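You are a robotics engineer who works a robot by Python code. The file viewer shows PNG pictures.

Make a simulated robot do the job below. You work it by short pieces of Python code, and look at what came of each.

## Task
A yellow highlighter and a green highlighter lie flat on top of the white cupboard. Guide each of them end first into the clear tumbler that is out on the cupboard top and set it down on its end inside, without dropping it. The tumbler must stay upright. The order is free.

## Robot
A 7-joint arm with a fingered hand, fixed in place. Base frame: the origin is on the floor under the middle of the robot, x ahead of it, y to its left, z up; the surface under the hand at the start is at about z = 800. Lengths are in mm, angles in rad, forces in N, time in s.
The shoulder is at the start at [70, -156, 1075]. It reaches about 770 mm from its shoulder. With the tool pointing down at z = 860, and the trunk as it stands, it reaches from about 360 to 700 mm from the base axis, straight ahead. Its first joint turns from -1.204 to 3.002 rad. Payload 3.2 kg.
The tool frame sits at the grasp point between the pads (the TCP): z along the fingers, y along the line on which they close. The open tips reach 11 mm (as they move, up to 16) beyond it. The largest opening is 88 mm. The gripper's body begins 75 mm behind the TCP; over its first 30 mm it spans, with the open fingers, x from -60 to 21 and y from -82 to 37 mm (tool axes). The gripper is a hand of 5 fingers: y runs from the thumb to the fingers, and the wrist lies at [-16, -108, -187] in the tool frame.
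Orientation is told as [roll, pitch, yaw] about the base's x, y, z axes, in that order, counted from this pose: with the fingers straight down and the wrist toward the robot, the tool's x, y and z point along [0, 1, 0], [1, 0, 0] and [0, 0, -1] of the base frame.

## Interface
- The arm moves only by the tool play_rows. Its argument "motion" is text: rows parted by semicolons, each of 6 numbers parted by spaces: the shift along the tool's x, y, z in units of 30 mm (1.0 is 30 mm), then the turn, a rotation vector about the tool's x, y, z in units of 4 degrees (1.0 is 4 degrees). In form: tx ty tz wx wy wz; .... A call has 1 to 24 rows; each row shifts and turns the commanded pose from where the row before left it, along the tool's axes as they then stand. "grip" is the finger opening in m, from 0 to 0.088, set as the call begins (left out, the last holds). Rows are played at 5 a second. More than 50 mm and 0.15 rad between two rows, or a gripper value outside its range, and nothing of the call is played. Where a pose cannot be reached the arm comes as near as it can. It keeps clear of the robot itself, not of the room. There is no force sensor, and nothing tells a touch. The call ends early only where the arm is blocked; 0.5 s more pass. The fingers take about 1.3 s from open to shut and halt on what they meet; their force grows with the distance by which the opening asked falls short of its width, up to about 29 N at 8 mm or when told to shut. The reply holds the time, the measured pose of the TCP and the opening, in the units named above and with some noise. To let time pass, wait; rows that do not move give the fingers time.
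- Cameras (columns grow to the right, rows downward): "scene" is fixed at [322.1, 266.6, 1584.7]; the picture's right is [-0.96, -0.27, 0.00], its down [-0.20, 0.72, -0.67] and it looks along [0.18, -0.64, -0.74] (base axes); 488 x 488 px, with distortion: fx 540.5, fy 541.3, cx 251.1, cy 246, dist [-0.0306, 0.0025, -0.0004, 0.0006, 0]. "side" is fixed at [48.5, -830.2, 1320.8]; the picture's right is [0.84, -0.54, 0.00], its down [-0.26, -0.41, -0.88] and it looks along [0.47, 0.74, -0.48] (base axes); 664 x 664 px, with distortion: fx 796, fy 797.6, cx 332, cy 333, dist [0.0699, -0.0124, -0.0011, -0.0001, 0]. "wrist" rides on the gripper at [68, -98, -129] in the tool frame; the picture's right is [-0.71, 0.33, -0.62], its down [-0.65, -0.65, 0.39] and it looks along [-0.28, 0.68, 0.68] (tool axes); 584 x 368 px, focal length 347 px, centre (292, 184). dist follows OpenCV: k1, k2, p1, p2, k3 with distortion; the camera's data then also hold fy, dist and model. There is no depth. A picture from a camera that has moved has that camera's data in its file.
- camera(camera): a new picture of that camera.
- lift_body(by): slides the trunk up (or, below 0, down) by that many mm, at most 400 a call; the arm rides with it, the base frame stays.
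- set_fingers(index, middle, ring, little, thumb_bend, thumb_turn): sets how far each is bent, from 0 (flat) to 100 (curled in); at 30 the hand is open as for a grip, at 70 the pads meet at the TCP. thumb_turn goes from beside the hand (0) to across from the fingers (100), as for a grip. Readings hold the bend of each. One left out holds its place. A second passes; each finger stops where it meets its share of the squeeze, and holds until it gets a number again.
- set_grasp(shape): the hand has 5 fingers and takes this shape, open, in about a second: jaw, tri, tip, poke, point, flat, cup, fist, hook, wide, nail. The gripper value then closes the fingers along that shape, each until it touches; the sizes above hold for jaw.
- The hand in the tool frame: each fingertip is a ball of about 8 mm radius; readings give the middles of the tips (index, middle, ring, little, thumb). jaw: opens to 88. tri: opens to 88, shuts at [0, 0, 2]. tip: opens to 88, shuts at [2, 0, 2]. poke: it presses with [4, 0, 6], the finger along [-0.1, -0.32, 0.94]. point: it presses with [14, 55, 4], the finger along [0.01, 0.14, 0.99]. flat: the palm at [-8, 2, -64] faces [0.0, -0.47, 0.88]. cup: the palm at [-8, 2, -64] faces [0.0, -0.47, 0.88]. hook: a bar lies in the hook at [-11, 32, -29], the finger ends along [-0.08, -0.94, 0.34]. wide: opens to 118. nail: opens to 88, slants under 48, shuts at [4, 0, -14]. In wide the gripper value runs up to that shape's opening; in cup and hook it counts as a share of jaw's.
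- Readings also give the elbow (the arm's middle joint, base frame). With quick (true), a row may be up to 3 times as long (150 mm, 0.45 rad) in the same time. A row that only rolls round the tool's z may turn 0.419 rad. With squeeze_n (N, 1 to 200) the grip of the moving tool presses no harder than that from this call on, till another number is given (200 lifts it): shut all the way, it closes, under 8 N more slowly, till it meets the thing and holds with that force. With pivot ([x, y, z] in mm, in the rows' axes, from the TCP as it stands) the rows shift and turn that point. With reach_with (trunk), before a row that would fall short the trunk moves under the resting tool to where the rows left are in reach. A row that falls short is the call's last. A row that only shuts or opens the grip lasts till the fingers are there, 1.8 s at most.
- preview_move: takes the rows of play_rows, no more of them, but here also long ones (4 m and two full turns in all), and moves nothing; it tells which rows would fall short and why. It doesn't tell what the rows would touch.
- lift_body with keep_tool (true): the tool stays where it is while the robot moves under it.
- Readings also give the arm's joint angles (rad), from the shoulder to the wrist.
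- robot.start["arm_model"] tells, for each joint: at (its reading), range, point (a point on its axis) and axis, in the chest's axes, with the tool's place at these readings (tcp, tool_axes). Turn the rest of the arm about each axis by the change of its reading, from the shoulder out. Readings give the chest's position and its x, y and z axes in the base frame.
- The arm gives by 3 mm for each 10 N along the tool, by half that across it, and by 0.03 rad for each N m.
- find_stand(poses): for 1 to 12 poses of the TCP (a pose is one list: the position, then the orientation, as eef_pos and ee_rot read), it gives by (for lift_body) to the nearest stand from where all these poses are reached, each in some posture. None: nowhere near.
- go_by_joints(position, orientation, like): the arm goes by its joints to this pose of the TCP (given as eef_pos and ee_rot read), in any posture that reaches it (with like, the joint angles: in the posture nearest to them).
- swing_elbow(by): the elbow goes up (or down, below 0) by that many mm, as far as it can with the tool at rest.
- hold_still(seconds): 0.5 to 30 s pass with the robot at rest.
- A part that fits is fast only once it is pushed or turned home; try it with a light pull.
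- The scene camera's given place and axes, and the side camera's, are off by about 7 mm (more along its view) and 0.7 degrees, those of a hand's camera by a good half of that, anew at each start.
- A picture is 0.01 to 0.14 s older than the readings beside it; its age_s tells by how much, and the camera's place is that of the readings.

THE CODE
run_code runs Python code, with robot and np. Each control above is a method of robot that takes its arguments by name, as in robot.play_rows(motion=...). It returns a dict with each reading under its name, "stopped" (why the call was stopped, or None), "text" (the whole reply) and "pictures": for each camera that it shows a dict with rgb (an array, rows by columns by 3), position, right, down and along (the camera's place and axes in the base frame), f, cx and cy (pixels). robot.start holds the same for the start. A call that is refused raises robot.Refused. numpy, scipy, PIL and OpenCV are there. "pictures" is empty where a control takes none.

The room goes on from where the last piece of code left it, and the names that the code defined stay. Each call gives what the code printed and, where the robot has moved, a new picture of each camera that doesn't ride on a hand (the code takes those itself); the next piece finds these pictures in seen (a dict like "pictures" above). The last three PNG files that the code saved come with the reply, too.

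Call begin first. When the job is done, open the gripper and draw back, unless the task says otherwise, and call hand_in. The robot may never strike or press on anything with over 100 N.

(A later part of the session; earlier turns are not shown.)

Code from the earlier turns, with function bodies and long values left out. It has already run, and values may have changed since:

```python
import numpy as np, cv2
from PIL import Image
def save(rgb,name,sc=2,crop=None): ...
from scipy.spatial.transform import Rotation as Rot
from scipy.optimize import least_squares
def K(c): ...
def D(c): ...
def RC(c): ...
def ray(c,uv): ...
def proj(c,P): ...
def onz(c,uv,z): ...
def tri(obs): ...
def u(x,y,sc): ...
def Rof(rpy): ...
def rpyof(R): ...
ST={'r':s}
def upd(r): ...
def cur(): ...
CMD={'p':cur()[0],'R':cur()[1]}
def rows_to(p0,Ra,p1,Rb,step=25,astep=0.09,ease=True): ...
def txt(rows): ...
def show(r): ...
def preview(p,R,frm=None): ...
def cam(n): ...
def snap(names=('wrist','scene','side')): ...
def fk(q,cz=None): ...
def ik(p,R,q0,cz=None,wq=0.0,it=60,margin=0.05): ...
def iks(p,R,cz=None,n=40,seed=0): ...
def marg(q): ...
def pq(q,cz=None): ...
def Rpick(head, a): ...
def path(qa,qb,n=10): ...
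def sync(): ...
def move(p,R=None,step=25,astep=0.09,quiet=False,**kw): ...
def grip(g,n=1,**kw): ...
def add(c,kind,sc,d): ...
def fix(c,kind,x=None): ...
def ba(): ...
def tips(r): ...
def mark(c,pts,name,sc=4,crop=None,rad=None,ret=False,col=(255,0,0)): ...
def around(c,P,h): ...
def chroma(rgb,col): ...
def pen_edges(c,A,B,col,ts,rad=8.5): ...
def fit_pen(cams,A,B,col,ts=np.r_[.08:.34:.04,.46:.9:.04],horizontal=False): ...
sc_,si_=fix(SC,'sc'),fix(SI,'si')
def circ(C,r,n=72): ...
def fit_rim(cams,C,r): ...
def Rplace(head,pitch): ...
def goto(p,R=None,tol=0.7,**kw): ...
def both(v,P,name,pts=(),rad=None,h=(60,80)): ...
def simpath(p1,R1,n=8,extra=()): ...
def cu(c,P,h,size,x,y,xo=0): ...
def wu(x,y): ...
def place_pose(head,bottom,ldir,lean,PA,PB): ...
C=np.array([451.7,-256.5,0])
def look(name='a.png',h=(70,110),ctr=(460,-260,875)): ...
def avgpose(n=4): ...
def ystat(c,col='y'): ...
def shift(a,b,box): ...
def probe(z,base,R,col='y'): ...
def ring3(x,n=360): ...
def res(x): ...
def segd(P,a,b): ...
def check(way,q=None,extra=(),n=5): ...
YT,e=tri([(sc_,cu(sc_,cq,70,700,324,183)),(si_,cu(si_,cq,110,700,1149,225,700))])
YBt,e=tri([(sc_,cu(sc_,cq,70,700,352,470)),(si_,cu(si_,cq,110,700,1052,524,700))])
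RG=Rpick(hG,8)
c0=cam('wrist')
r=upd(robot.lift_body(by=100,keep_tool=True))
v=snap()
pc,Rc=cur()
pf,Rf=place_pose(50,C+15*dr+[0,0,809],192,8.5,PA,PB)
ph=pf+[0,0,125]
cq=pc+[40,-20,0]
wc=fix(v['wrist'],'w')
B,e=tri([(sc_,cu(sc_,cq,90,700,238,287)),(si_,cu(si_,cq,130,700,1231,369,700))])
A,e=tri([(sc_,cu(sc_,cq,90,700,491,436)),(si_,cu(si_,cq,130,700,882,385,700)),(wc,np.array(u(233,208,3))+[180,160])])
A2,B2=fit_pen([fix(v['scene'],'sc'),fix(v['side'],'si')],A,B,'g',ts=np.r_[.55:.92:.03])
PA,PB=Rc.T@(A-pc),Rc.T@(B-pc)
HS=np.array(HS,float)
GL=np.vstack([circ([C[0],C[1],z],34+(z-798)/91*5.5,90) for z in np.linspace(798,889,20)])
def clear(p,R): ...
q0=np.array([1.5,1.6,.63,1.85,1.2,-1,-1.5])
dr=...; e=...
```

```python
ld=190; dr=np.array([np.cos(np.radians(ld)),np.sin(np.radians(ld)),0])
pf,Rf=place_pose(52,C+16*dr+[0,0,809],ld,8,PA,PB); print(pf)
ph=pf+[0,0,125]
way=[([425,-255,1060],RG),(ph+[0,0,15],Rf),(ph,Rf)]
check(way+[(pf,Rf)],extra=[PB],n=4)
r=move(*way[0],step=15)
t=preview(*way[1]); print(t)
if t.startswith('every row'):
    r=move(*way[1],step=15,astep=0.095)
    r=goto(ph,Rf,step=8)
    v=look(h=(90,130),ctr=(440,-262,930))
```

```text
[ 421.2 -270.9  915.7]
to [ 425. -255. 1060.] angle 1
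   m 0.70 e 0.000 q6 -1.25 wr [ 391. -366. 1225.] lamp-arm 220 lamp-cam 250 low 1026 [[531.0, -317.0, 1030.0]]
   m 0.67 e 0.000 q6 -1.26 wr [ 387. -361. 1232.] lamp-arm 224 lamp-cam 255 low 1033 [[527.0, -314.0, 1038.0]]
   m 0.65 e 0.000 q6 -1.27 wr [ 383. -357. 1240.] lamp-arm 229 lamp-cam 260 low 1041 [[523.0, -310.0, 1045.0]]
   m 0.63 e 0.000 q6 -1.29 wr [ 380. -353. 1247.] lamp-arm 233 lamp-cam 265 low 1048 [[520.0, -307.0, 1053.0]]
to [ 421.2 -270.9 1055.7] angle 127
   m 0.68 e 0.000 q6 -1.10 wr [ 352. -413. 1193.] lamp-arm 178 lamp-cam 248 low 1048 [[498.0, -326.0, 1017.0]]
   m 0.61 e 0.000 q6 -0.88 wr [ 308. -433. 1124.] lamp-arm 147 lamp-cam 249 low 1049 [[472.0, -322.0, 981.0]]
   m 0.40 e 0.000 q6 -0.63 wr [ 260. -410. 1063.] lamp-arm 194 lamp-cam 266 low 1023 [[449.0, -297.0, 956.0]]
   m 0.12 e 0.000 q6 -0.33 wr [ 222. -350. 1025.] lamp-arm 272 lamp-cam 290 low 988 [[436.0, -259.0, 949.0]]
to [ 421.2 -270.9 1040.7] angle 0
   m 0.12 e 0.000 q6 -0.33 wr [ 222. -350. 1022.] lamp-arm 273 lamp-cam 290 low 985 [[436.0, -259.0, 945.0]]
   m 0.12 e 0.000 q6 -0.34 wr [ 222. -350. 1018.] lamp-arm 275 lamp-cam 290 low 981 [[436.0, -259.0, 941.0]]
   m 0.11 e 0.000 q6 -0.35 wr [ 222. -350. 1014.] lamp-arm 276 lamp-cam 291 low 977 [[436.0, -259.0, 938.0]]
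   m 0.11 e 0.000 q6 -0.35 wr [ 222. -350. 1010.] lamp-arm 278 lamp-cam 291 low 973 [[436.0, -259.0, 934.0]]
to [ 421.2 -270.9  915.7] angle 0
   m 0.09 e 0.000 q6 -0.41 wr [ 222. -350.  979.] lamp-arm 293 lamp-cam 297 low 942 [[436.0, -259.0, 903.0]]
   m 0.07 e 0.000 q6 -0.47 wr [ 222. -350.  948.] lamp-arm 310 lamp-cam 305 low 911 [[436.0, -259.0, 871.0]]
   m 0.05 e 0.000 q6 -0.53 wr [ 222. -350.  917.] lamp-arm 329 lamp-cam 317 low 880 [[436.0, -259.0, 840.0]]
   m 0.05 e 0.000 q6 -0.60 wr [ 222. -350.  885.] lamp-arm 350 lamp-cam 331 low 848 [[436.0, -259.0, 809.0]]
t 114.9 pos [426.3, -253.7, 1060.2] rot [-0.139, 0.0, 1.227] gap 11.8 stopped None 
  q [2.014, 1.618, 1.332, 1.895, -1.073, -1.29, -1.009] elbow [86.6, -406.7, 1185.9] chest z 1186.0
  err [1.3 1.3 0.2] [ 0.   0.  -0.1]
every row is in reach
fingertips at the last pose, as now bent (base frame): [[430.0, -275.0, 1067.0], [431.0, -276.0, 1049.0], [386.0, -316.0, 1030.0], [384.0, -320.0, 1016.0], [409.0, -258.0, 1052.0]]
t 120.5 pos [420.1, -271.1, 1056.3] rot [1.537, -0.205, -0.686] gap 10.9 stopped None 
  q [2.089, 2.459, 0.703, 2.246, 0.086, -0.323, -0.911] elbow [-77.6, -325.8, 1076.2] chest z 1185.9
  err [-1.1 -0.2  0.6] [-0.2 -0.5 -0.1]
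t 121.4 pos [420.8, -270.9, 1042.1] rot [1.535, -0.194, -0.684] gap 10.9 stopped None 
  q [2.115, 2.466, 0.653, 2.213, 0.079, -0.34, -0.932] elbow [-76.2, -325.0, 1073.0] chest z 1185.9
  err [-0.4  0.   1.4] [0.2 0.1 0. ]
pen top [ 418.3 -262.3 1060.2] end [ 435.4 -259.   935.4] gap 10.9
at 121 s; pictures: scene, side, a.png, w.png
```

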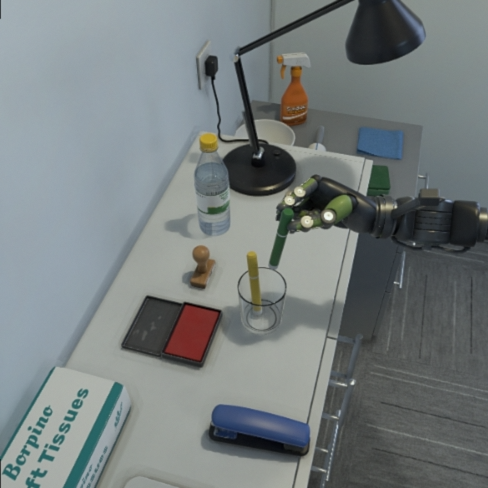

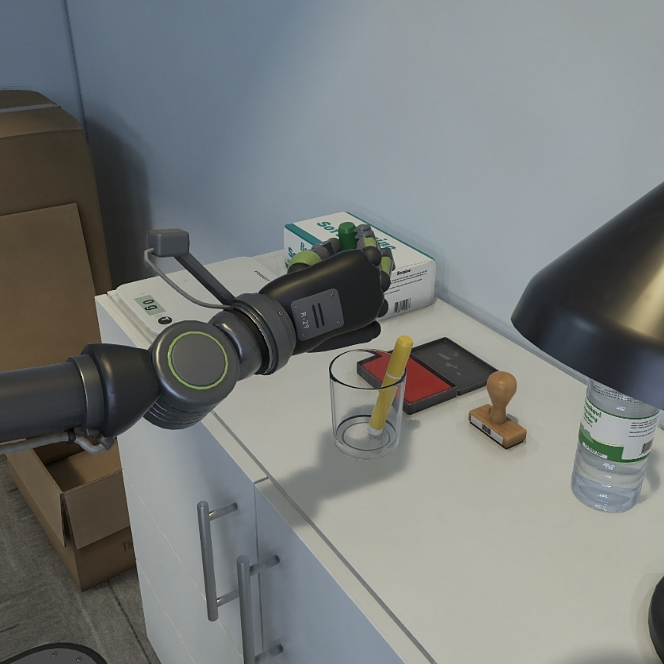

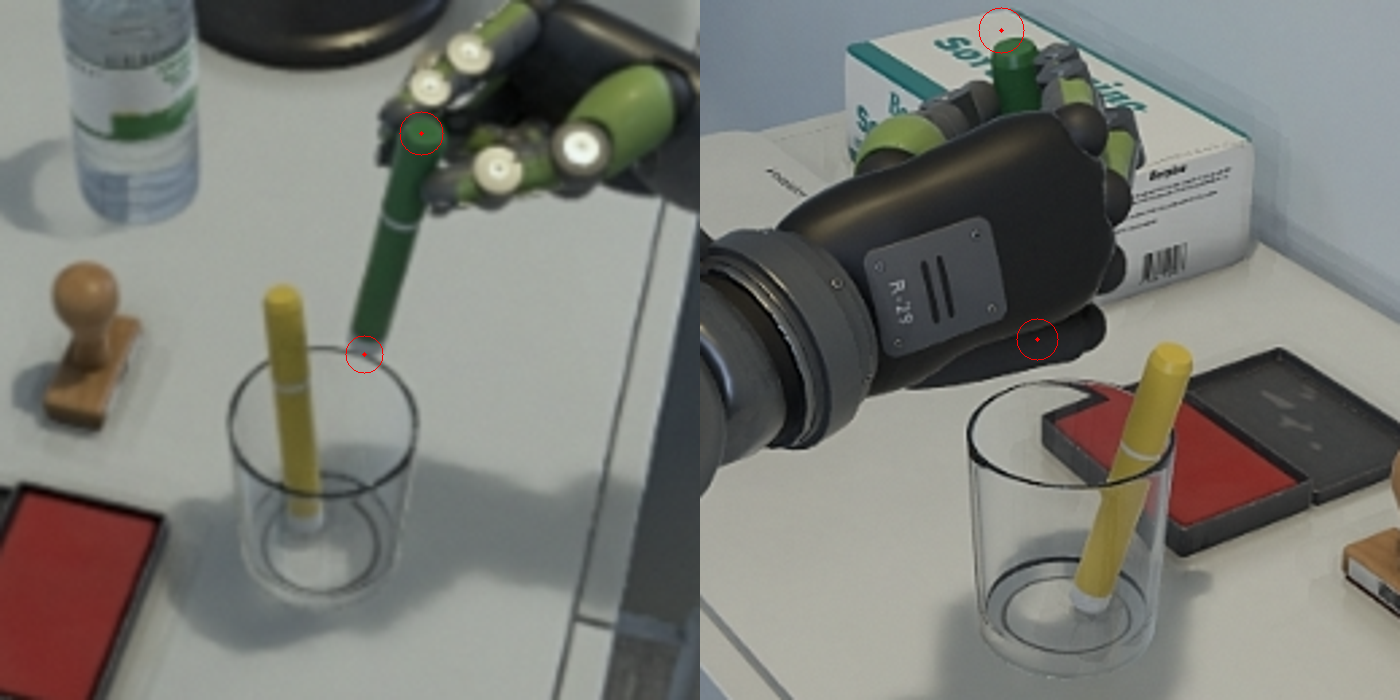

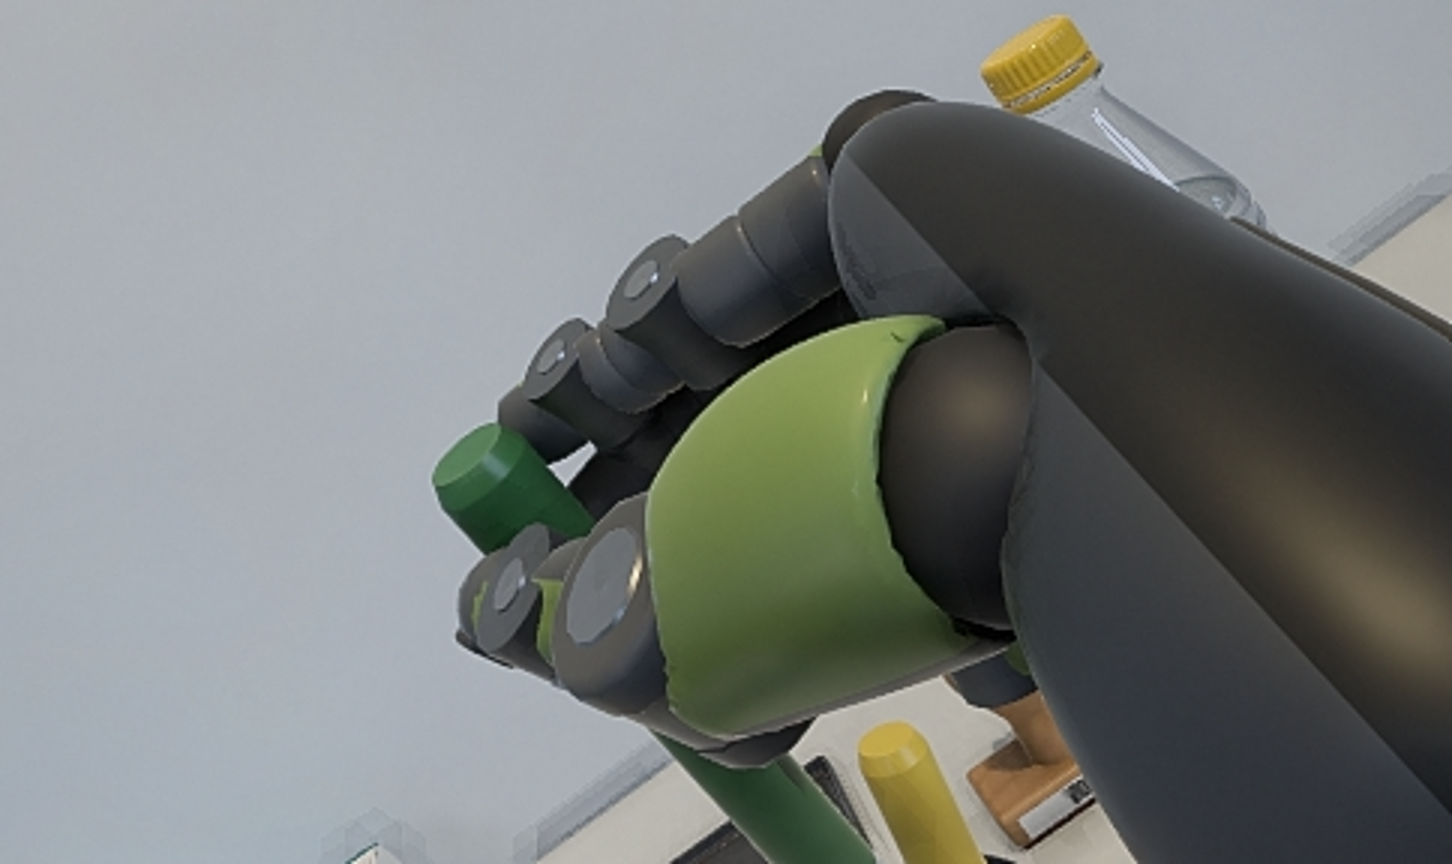

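```python
r=upd(robot.swing_elbow(by=70)); show(r); sync()
v=look(h=(90,130),ctr=(440,-262,930)); pc,Rc=cur()
wc=fix(v['wrist'],'w'); cs=fix(v['scene'],'sc'); cd=fix(v['side'],'si')
print(preview(pf,Rf))
```

```text
t 122.9 pos [420.8, -271.0, 1041.9] rot [1.535, -0.195, -0.688] gap 12.3 stopped None 
  q [1.801, 2.201, 0.763, 2.203, 0.89, -0.489, -1.59] elbow [-55.7, -368.8, 1139.7] chest z 1190.2
pen top [ 418.3 -262.4 1060. ] end [ 435.5 -259.2  935.2] gap 12.3
every row is in reach
fingertips at the last pose, as now bent (base frame): [[431.0, -276.0, 926.0], [431.0, -276.0, 907.0], [387.0, -317.0, 888.0], [385.0, -321.0, 874.0], [410.0, -258.0, 910.0]]
at 123 s; pictures: scene, side, a.png, w.png
```

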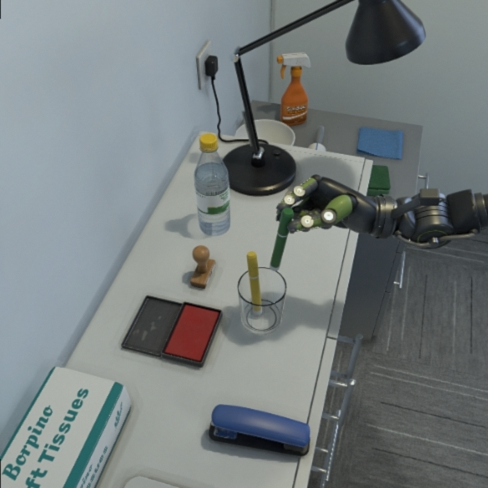

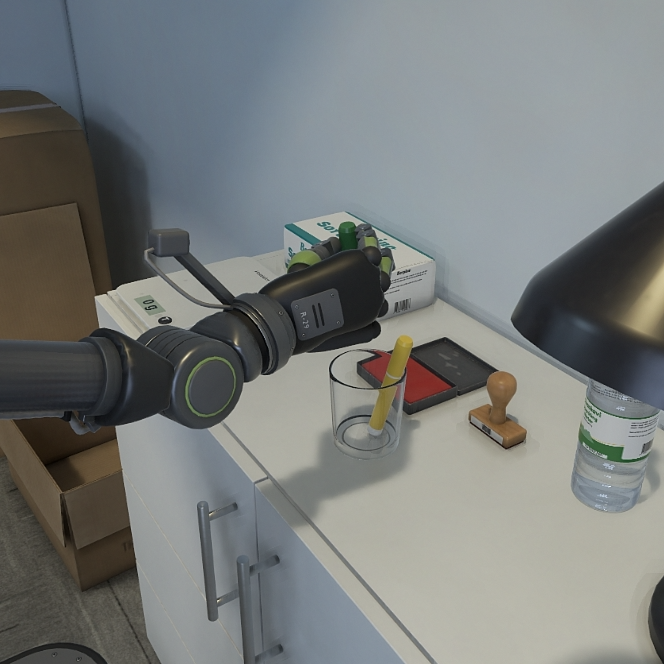

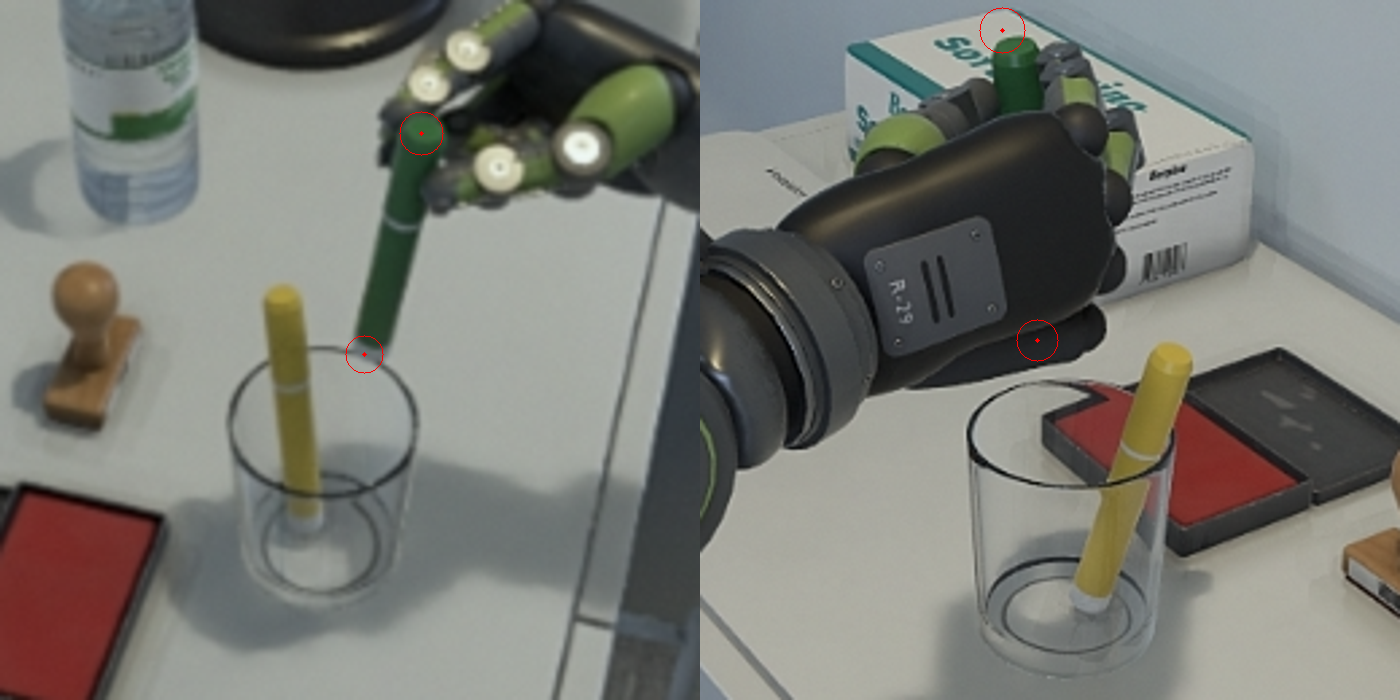

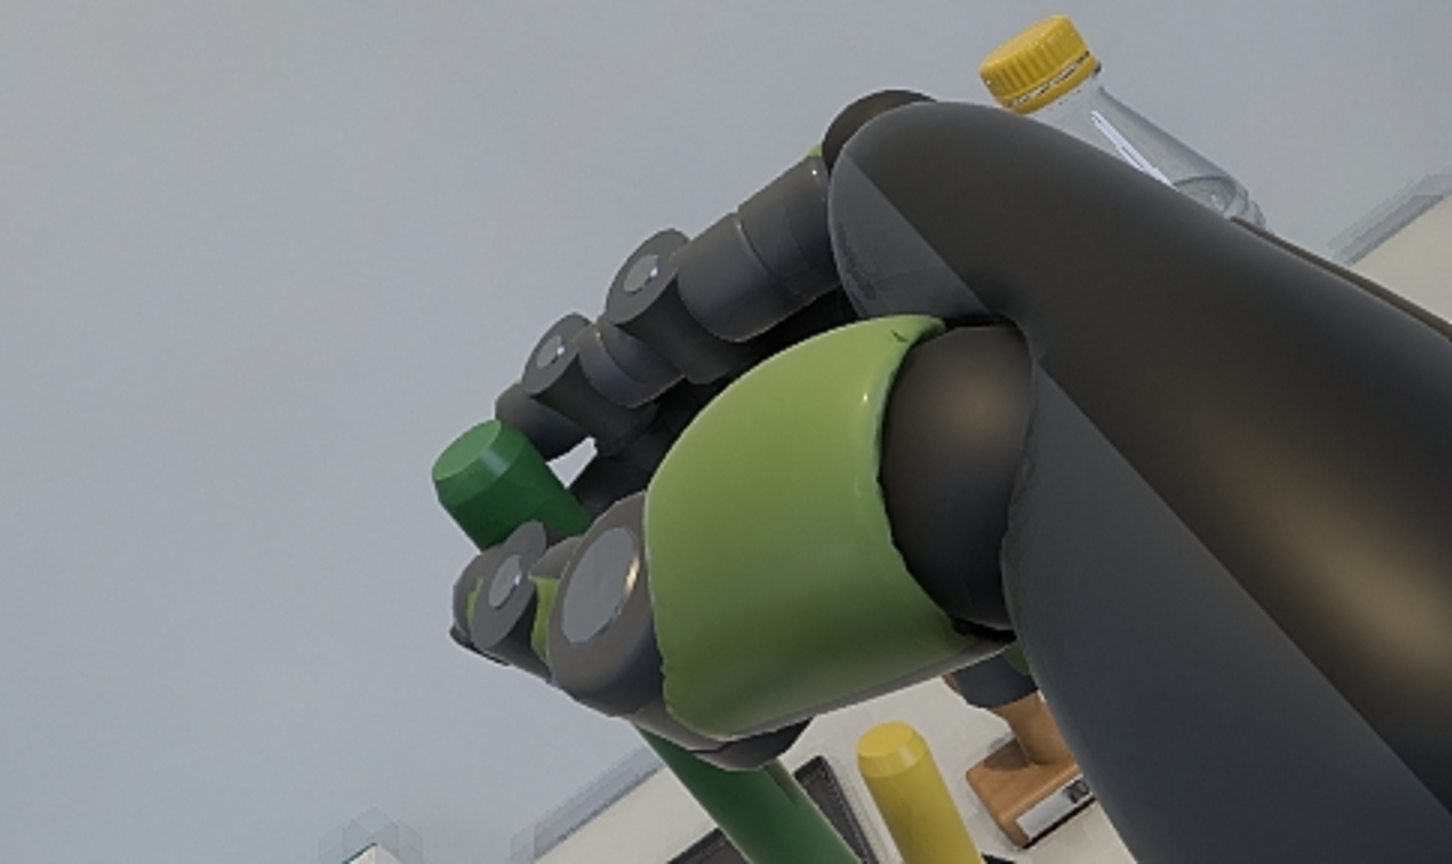

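```python
cq=[440,-262,930]
def w3(x,y): return np.array(u(x,y,3))+[100,80]
A,e=tri([(cs,cu(cs,cq,90,700,420,130)),(cd,cu(cd,cq,130,700,1015,45,700)),(wc,w3(468,451))]); print(A,e,Rc.T@(A-pc))
def endfit(A,uvS,wc,edges,cs,L=124):
    o,d=ray(cs,uvS); rs=[ray(wc,e) for e in edges]
    def res(t):
        B=o+d*t[0]; out=[]
        for oo,dd in rs:
            n=np.cross(dd,B-A); n/=np.linalg.norm(n); out.append(abs((oo-A)@n)-7.8)
        return np.r_[out,(np.linalg.norm(B-A)-L)*0.3]
    t0=(np.array([435,-259,A[2]-123])-o)@d
    sol=least_squares(res,[t0]); print(sol.fun); return o+d*sol.x[0]
B=endfit(A,cu(cs,cq,90,700,371,354),wc,[w3(645,737),w3(745,862),w3(780,765),w3(858,862)],cs); print(B,np.linalg.norm(A-B),Rc.T@(B-pc))
PA,PB=Rc.T@(A-pc),Rc.T@(B-pc)
for hd,ld,rb,ln in ((52,190,16,8),(52,195,16,7),(52,205,17,7),(52,190,18,5)):
    dr=np.array([np.cos(np.radians(ld)),np.sin(np.radians(ld)),0])
    p_,R_=place_pose(hd,C+rb*dr+[0,0,809],ld,ln,PA,PB); q,e=ik(p_,R_,ST['r']['joint angles'])
    print(hd,ld,rb,ln,p_,'glass %.0f(%d) yellow %.0f pens %.0f'%clear(p_,R_),'turn',np.degrees(Rot.from_matrix(R_@Rc.T).as_rotvec()),end=' '); pq(q)
print(ST['r']['fingertips'])
```

```text
[ 420.  -265.  1057.2] [1.3 2.5 2.6] [16.  -1.4  3.5]
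[ 0.7  0.6 -0.2  0.6 -1.2]
[ 432.1 -257.6  937.9] 120.13815864606363 [-101.3  -19.9   21.2]
52 190 16 8 [ 420.9 -268.8  912.9] glass 9(20) yellow 13 pens 8 turn [-2.2 -2.1 -0.1] q  2.35  2.02 -0.04  1.75  0.95 -0.85 -1.80  m 0.55 elb [  11.5 -378.5 1094.5] wr [ 222.8 -348.3  878.4]
52 195 16 7 [ 423.2 -270.9  913.1] glass 9(20) yellow 11 pens 8 turn [-1.7 -1.   0.1] q  2.33  2.01 -0.03  1.76  0.96 -0.84 -1.78  m 0.56 elb [  13.  -380.3 1097.7] wr [ 224.8 -350.8  881.9]
52 205 17 7 [ 424. -276.  913.] glass 8(20) yellow 11 pens 8 turn [-0.6 -0.5  0.2] q  2.34  1.99 -0.04  1.74  0.97 -0.85 -1.75  m 0.58 elb [  15.8 -381.8 1099.9] wr [ 225.5 -355.6  881.6]
52 190 18 5 [ 424.3 -268.2  913.6] glass 9(20) yellow 10 pens 10 turn [-2.7  0.9  0.3] q  2.28  2.00  0.03  1.79  0.97 -0.78 -1.79  m 0.56 elb [  10.  -381.3 1102.1] wr [ 225.2 -349.1  890.2]
[[10.2, 12.5, 1.6], [-8.6, 8.4, 3.0], [-27.4, -3.0, -56.0], [-42.0, -5.7, -60.0], [-0.1, -16.9, 2.7]]
at 123 s; pictures: none, as the robot has not moved
```

```python
ld=200; dr=np.array([np.cos(np.radians(ld)),np.sin(np.radians(ld)),0])
pf,Rf=place_pose(52,C+15*dr+[0,0,809],ld,7.5,PA,PB); print(pf)
r=move(pf+[0,0,95]-2*dr,Rf,step=12,quiet=True)
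r=move(pf+[0,0,35]-2*dr,Rf,step=10)
v=look(h=(70,110),ctr=(445,-260,880))
```

```text
[ 424.  -273.3  912.9]
t 125.6 pos [425.8, -272.5, 946.3] rot [1.526, -0.226, -0.683] gap 11.0 stopped None 
  q [2.128, 2.037, 0.246, 1.895, 0.948, -0.738, -1.758] elbow [-4.1, -379.6, 1109.6] chest z 1186.8
  err [-0.1  0.1 -1.6] [-0.5  0.2  0.1]
pen top [ 424.7 -266.1  961.4] end [ 439.  -261.8  842.2] gap 11.0
at 126 s; pictures: scene, side, a.png, w.png
```

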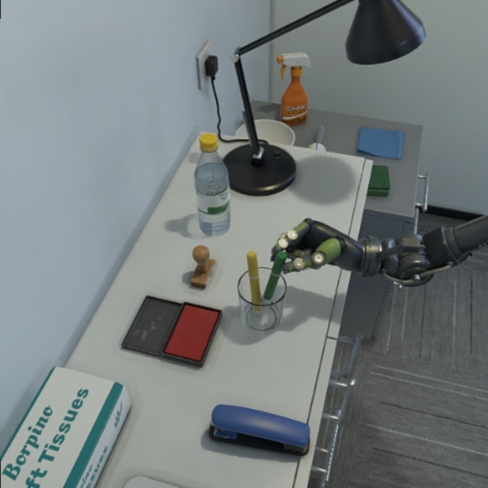

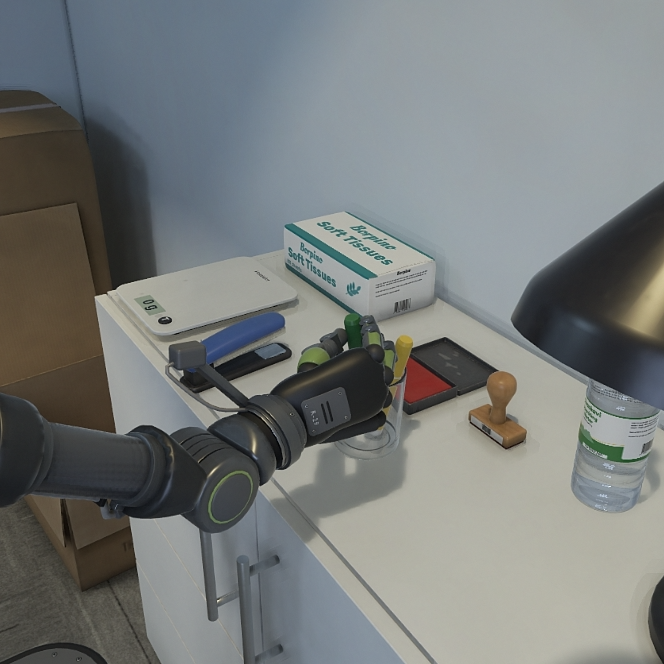

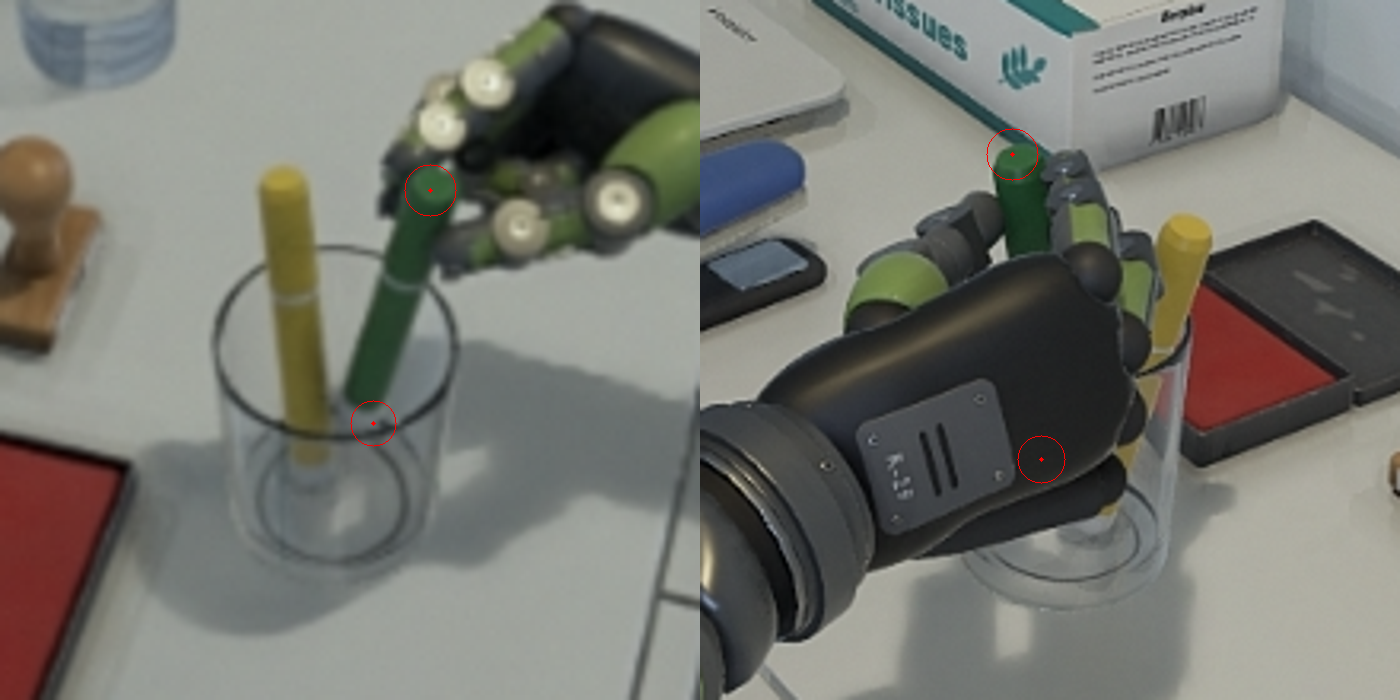

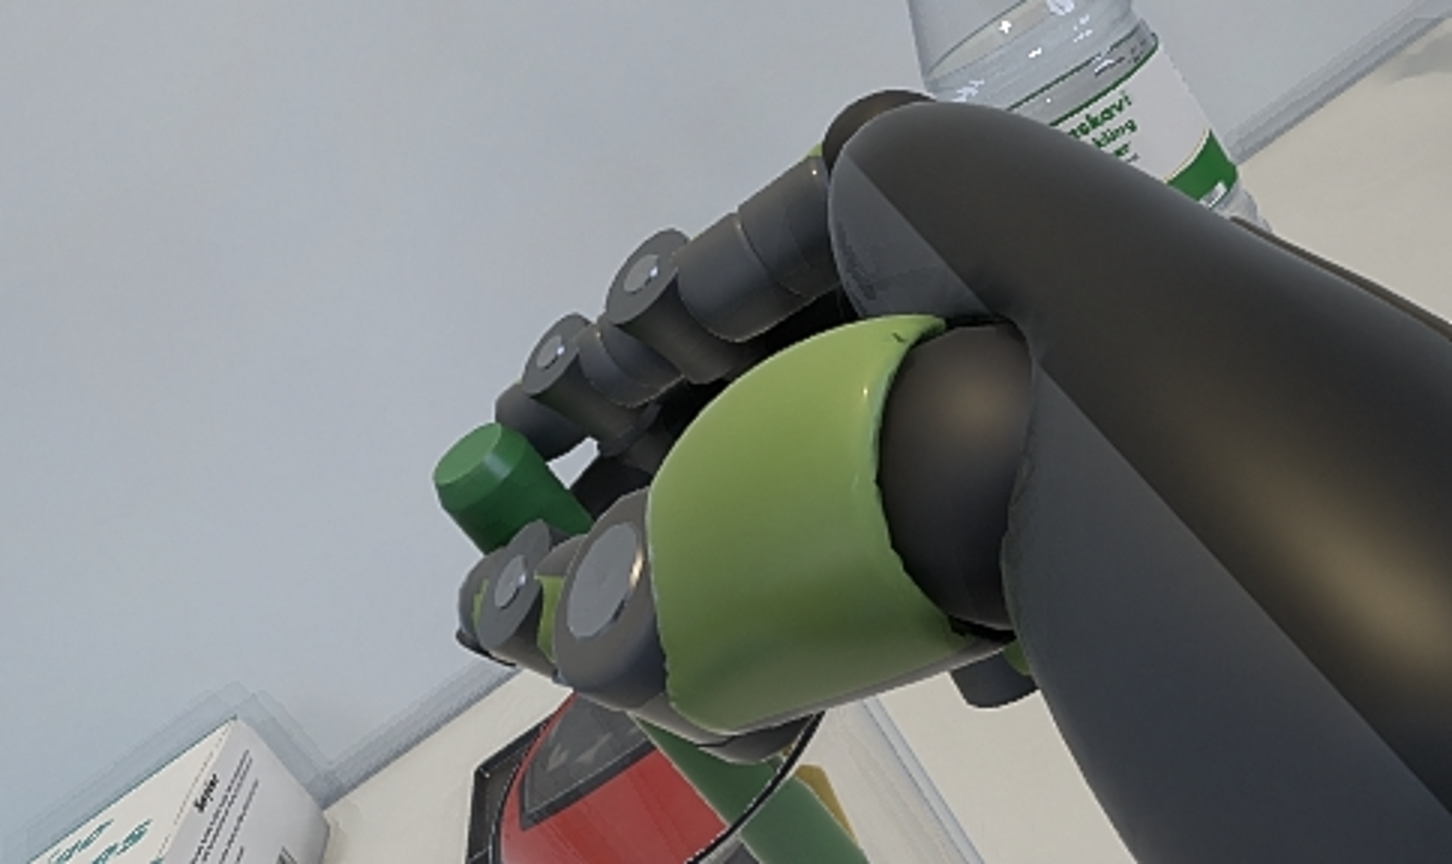

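```python
pc,Rc=cur(); cq=[445,-260,880]; wc=fix(v['wrist'],'w')
A,e=tri([(cs,cu(cs,cq,70,700,431,184)),(cd,cu(cd,cq,110,700,1021,156,700)),(wc,w3(469,453))]); print(A,e,Rc.T@(A-pc))
B=endfit(A,cu(cs,cq,70,700,357,414),wc,[w3(647,733),w3(722,828),w3(778,762),w3(790,778)],cs); print(B,np.linalg.norm(A-B),Rc.T@(B-pc))
PA,PB=Rc.T@(A-pc),Rc.T@(B-pc)
pf,Rf=place_pose(52,C+15*dr+[0,0,809],ld,8,PA,PB); print(pf,'glass %.0f(%d) yellow %.0f pens %.0f'%clear(pf,Rf),np.degrees(Rot.from_matrix(Rf@Rc.T).as_rotvec()))
CMD['p']=CMD['p']+[0,0,-1.0]
r=move(pf+[0,0,30],Rf,step=5,astep=0.03,quiet=True)
r=move(pf+[0,0,9],Rf,step=6)
v=look(h=(70,110),ctr=(445,-260,880))
```

```text
[ 425.3 -266.6  963.1] [1.  2.8 2.9] [17.5 -0.3  3.5]
[ 0.1  0.2 -0.2 -0.2 -1.4]
[ 444.6 -261.7  845.4] 119.40046234258038 [-99.1 -15.   24.7]
[ 421.9 -273.1  910.4] glass 7(4) yellow 12 pens 7 [ 0.4  1.8 -0.3]
t 127.7 pos [422.7, -272.1, 919.6] rot [1.509, -0.195, -0.68] gap 11.1 stopped None 
  q [2.215, 2.032, 0.12, 1.829, 0.937, -0.759, -1.752] elbow [1.0, -378.4, 1104.1] chest z 1186.8
  err [0.8 1.  0.2] [-0.   0.2  0.3]
pen top [ 422.8 -266.3  936.5] end [ 438.  -260.6  818.2] gap 11.1
at 128 s; pictures: scene, side, a.png, w.png
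```

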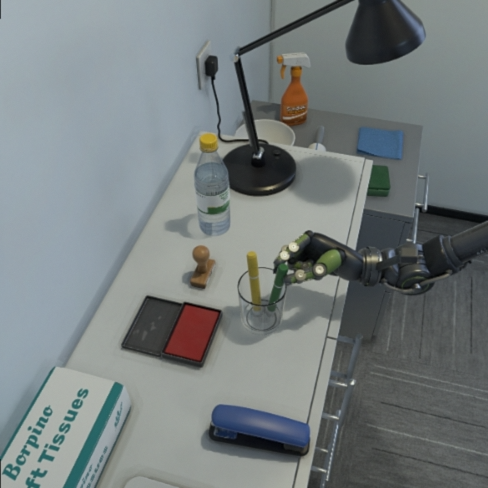

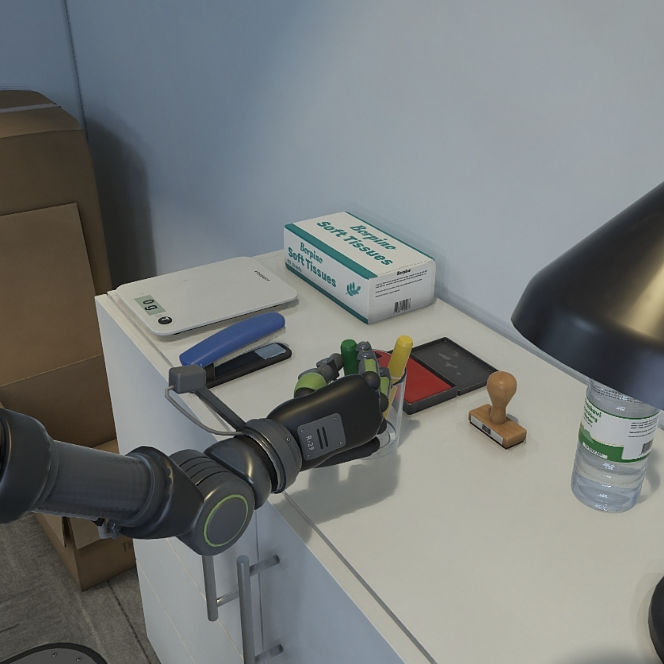

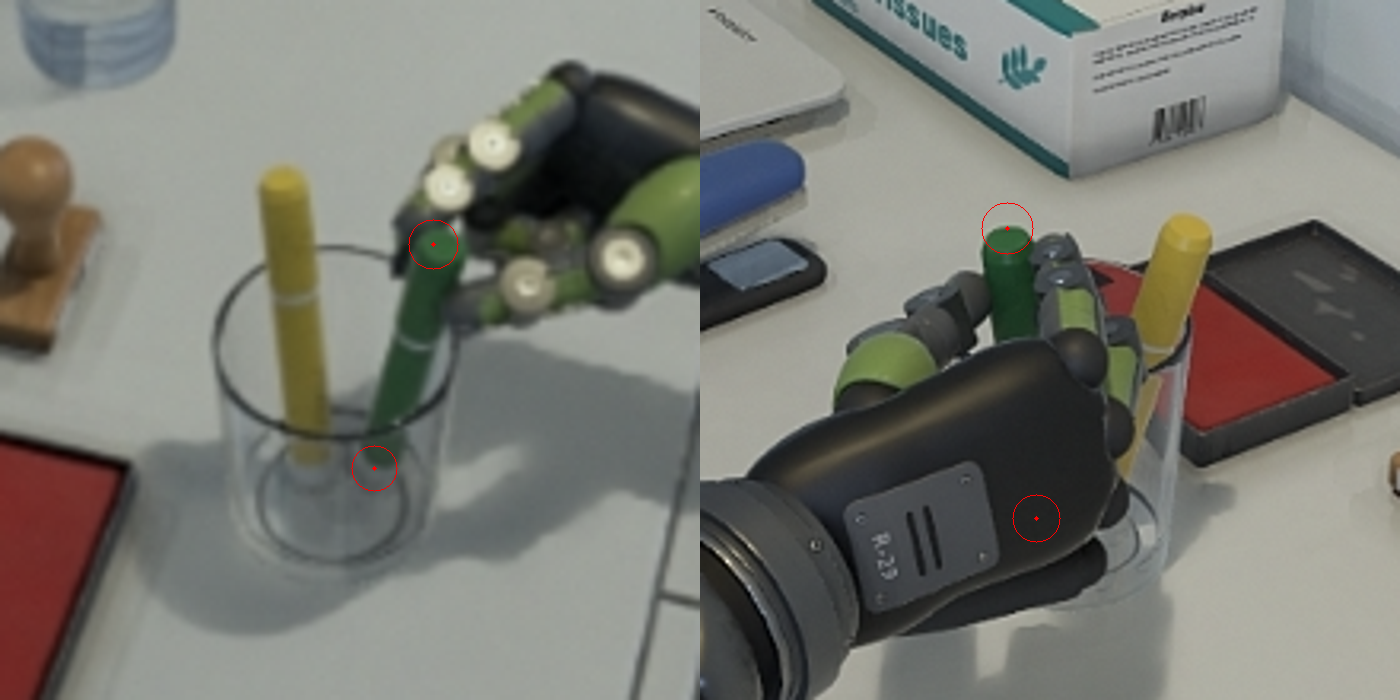

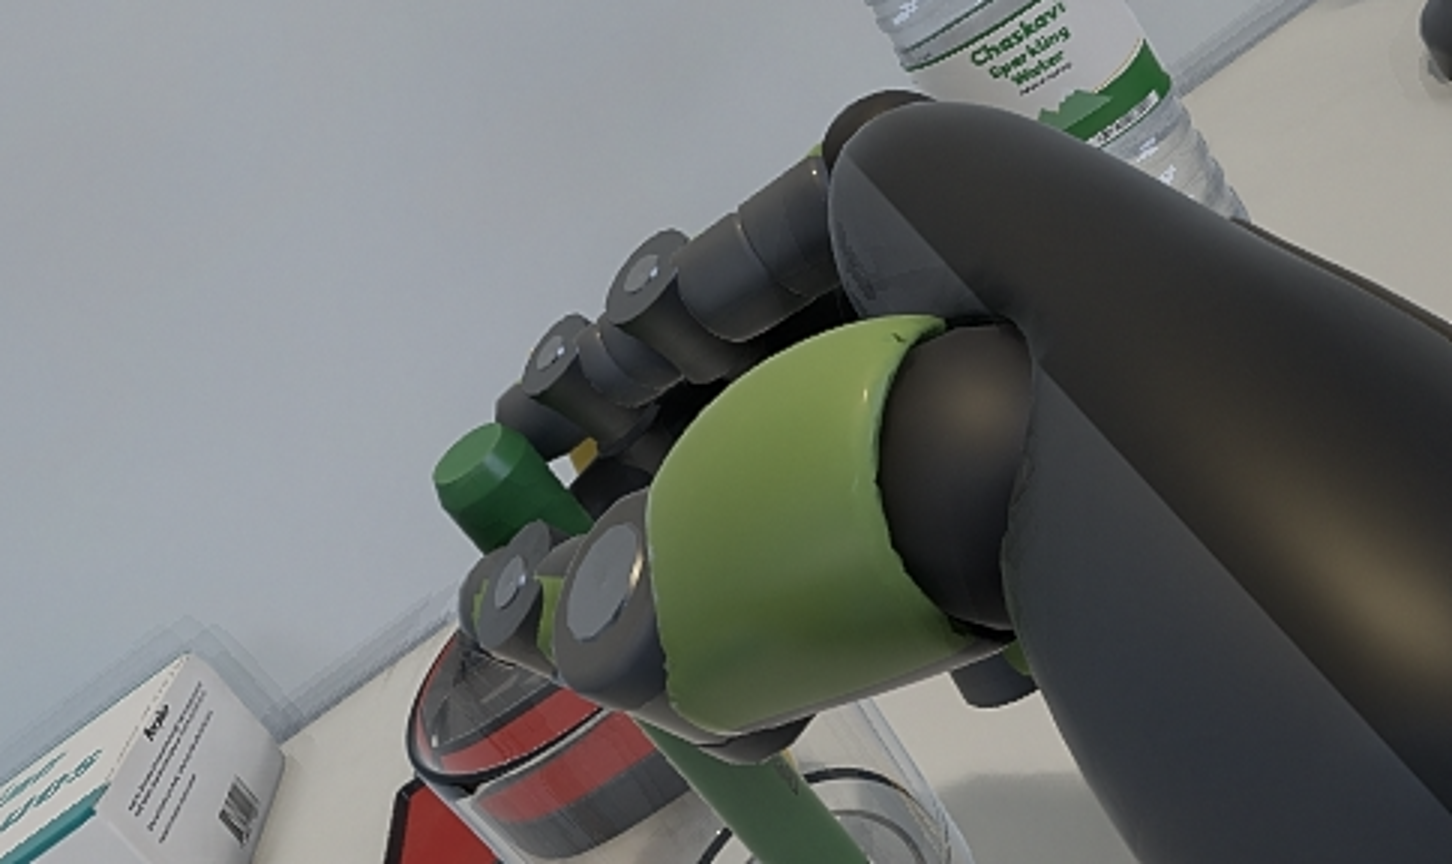

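```python
ref=v['wrist']['rgb']
for z in (918,916.5,915,913.5,912,910.5,909):
    r=move([pf[0],pf[1],z],Rf,step=3,quiet=True); c=cam('wrist')
    cp=shift(ref,c['rgb'],(241,218,275,250)); th=shift(ref,c['rgb'],(258,255,300,295))
    print(z,r['eef_pos'],r['ee_rot'],'cap',cp,'thumb',th,'box',shift(ref,c['rgb'],(135,295,195,350)),r['finger_gap'])
    if np.hypot(*cp)>=0.7 or r['eef_pos'][2]-z>2.6: break
v=look(h=(70,110),ctr=(445,-260,880))
```

```text
918 [422.0, -273.4, 918.7] [1.509, -0.195, -0.68] cap (0.0, -0.5) thumb (-0.5, 0.75) box (-1.5, -0.75) 12.8
916.5 [422.8, -275.1, 916.4] [1.511, -0.195, -0.68] cap (-0.25, -1.0) thumb (-0.5, 0.25) box (-1.25, -1.5) 12.8
pen top [ 422.9 -269.3  933.3] end [ 438.3 -263.5  815. ] gap 12.8
at 129 s; pictures: scene, side, a.png, w.png
```

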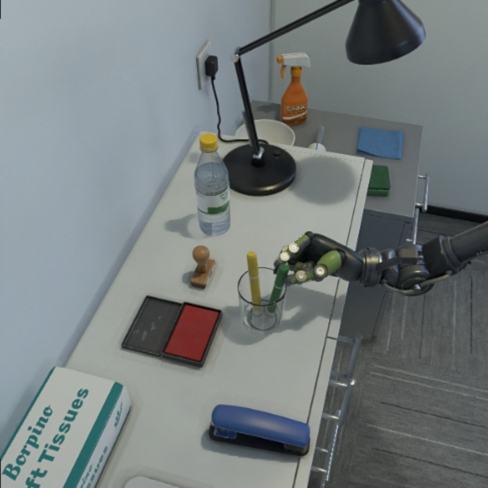

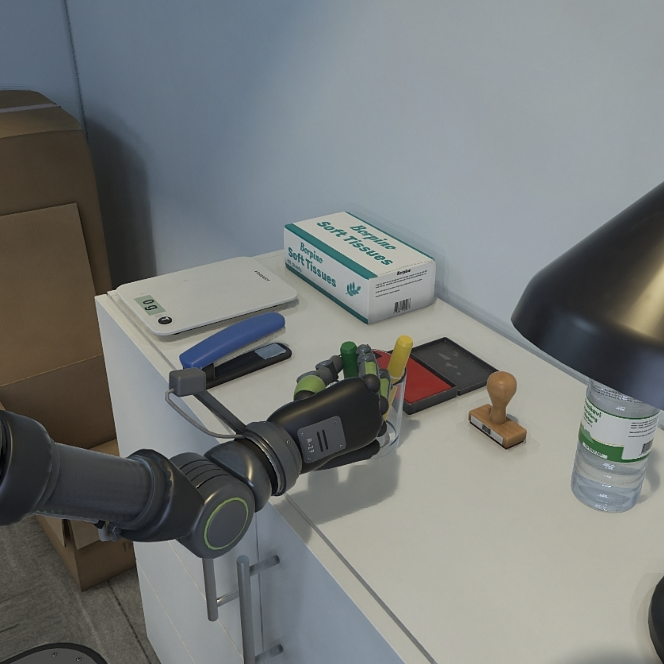

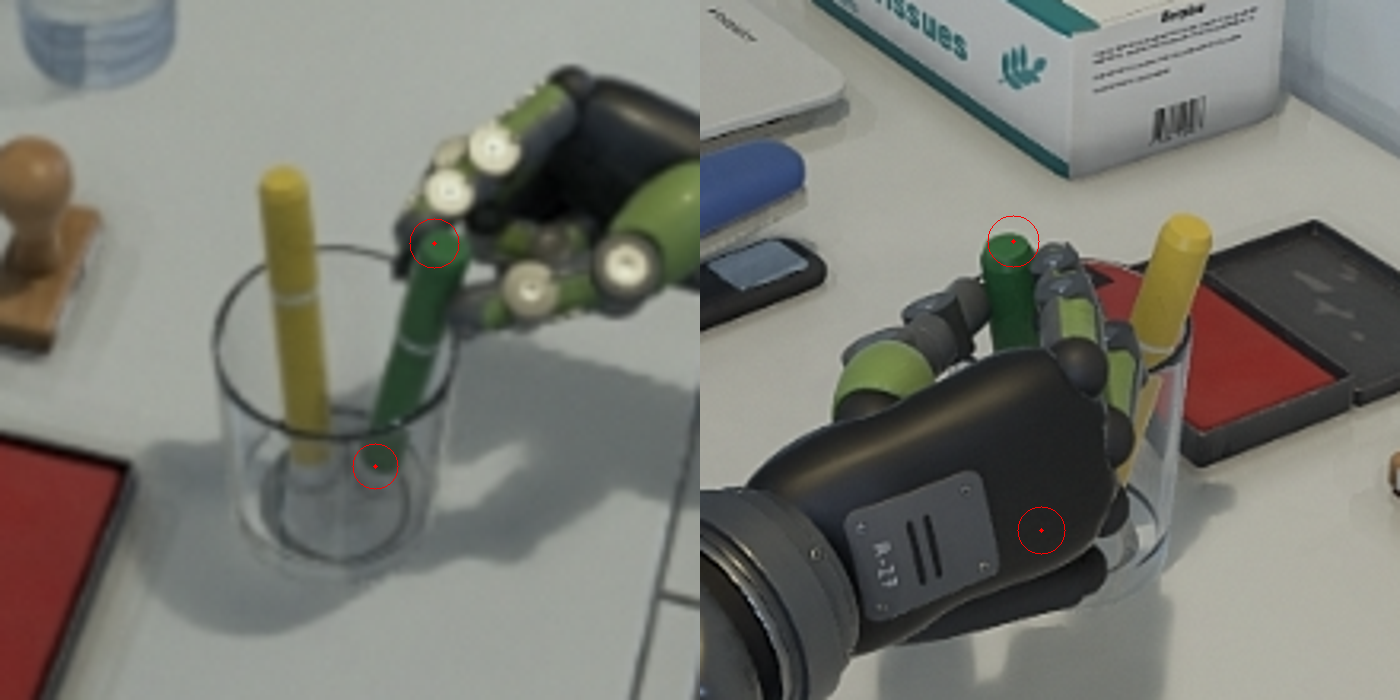

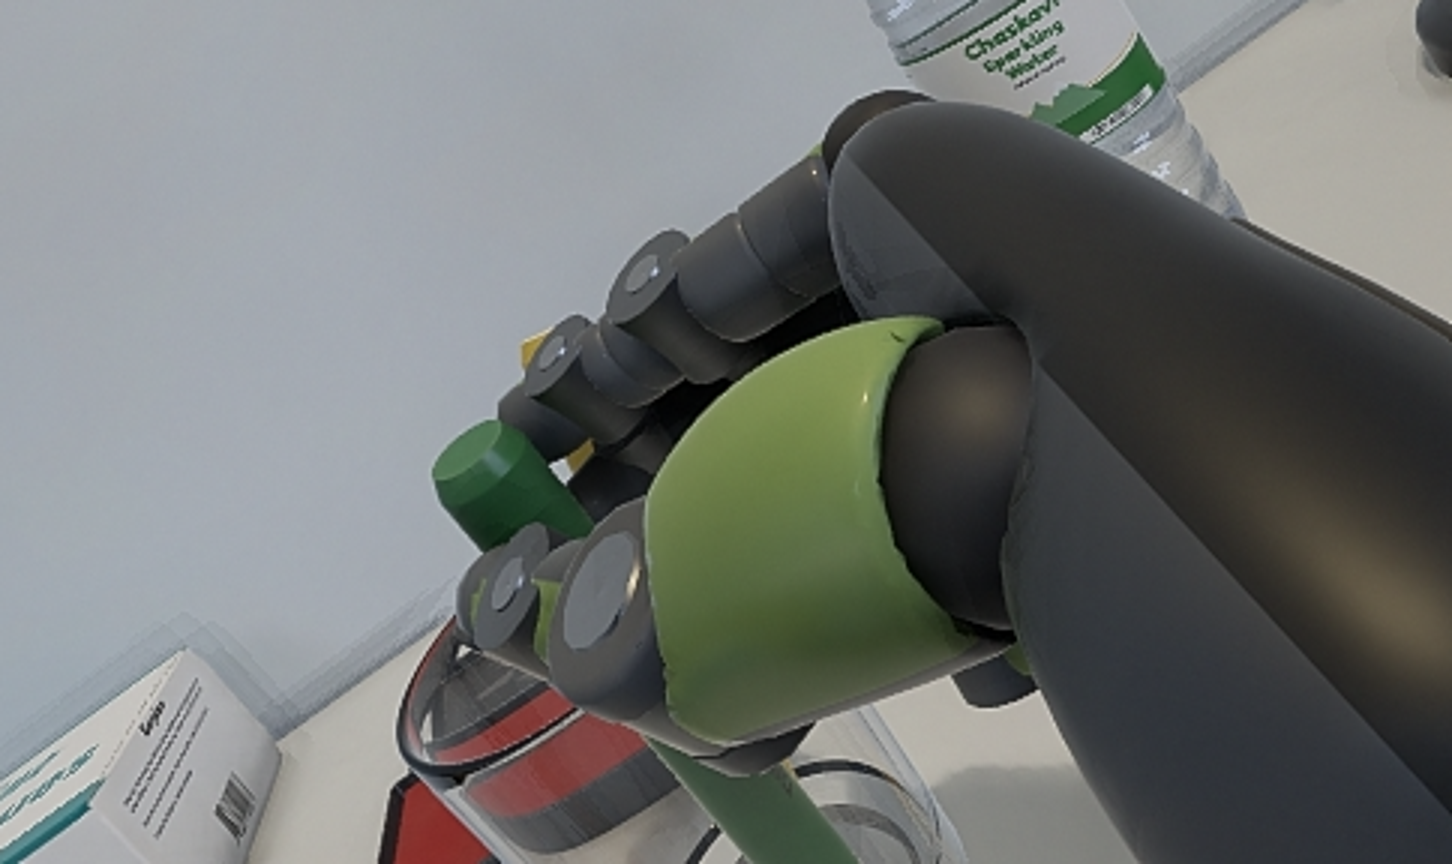

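```python
ref=v['wrist']['rgb']; refs=v['side']['rgb']
for z in (915,913.5,912):
    r=move([pf[0],pf[1],z],Rf,step=3,quiet=True); c=cam('wrist'); sd=cam('side')
    cp=shift(ref,c['rgb'],(241,218,275,250)); th=shift(ref,c['rgb'],(258,255,300,295))
    print(z,r['eef_pos'],r['ee_rot'],'cap',cp,'thumb',th,'box',shift(ref,c['rgb'],(135,295,195,350)),r['finger_gap'],'side cap',shift(refs,sd['rgb'],(338,337,357,351)),'side hand',shift(refs,sd['rgb'],(295,420,330,455)))
    if np.hypot(*cp)>=1.0 or r['eef_pos'][2]-z>2.2: break
v=look(h=(70,110),ctr=(445,-260,880))
```

```text
915 [421.1, -273.5, 916.1] [1.512, -0.197, -0.682] cap (-0.5, -1.5) thumb (-0.75, -1.0) box (-0.25, 0.0) 12.9 side cap (0.5, 0.0) side hand (0.0, 0.75)
pen top [ 421.1 -267.7  933. ] end [ 436.8 -261.9  814.7] gap 12.9
at 129 s; pictures: scene, side, a.png, w.png
```

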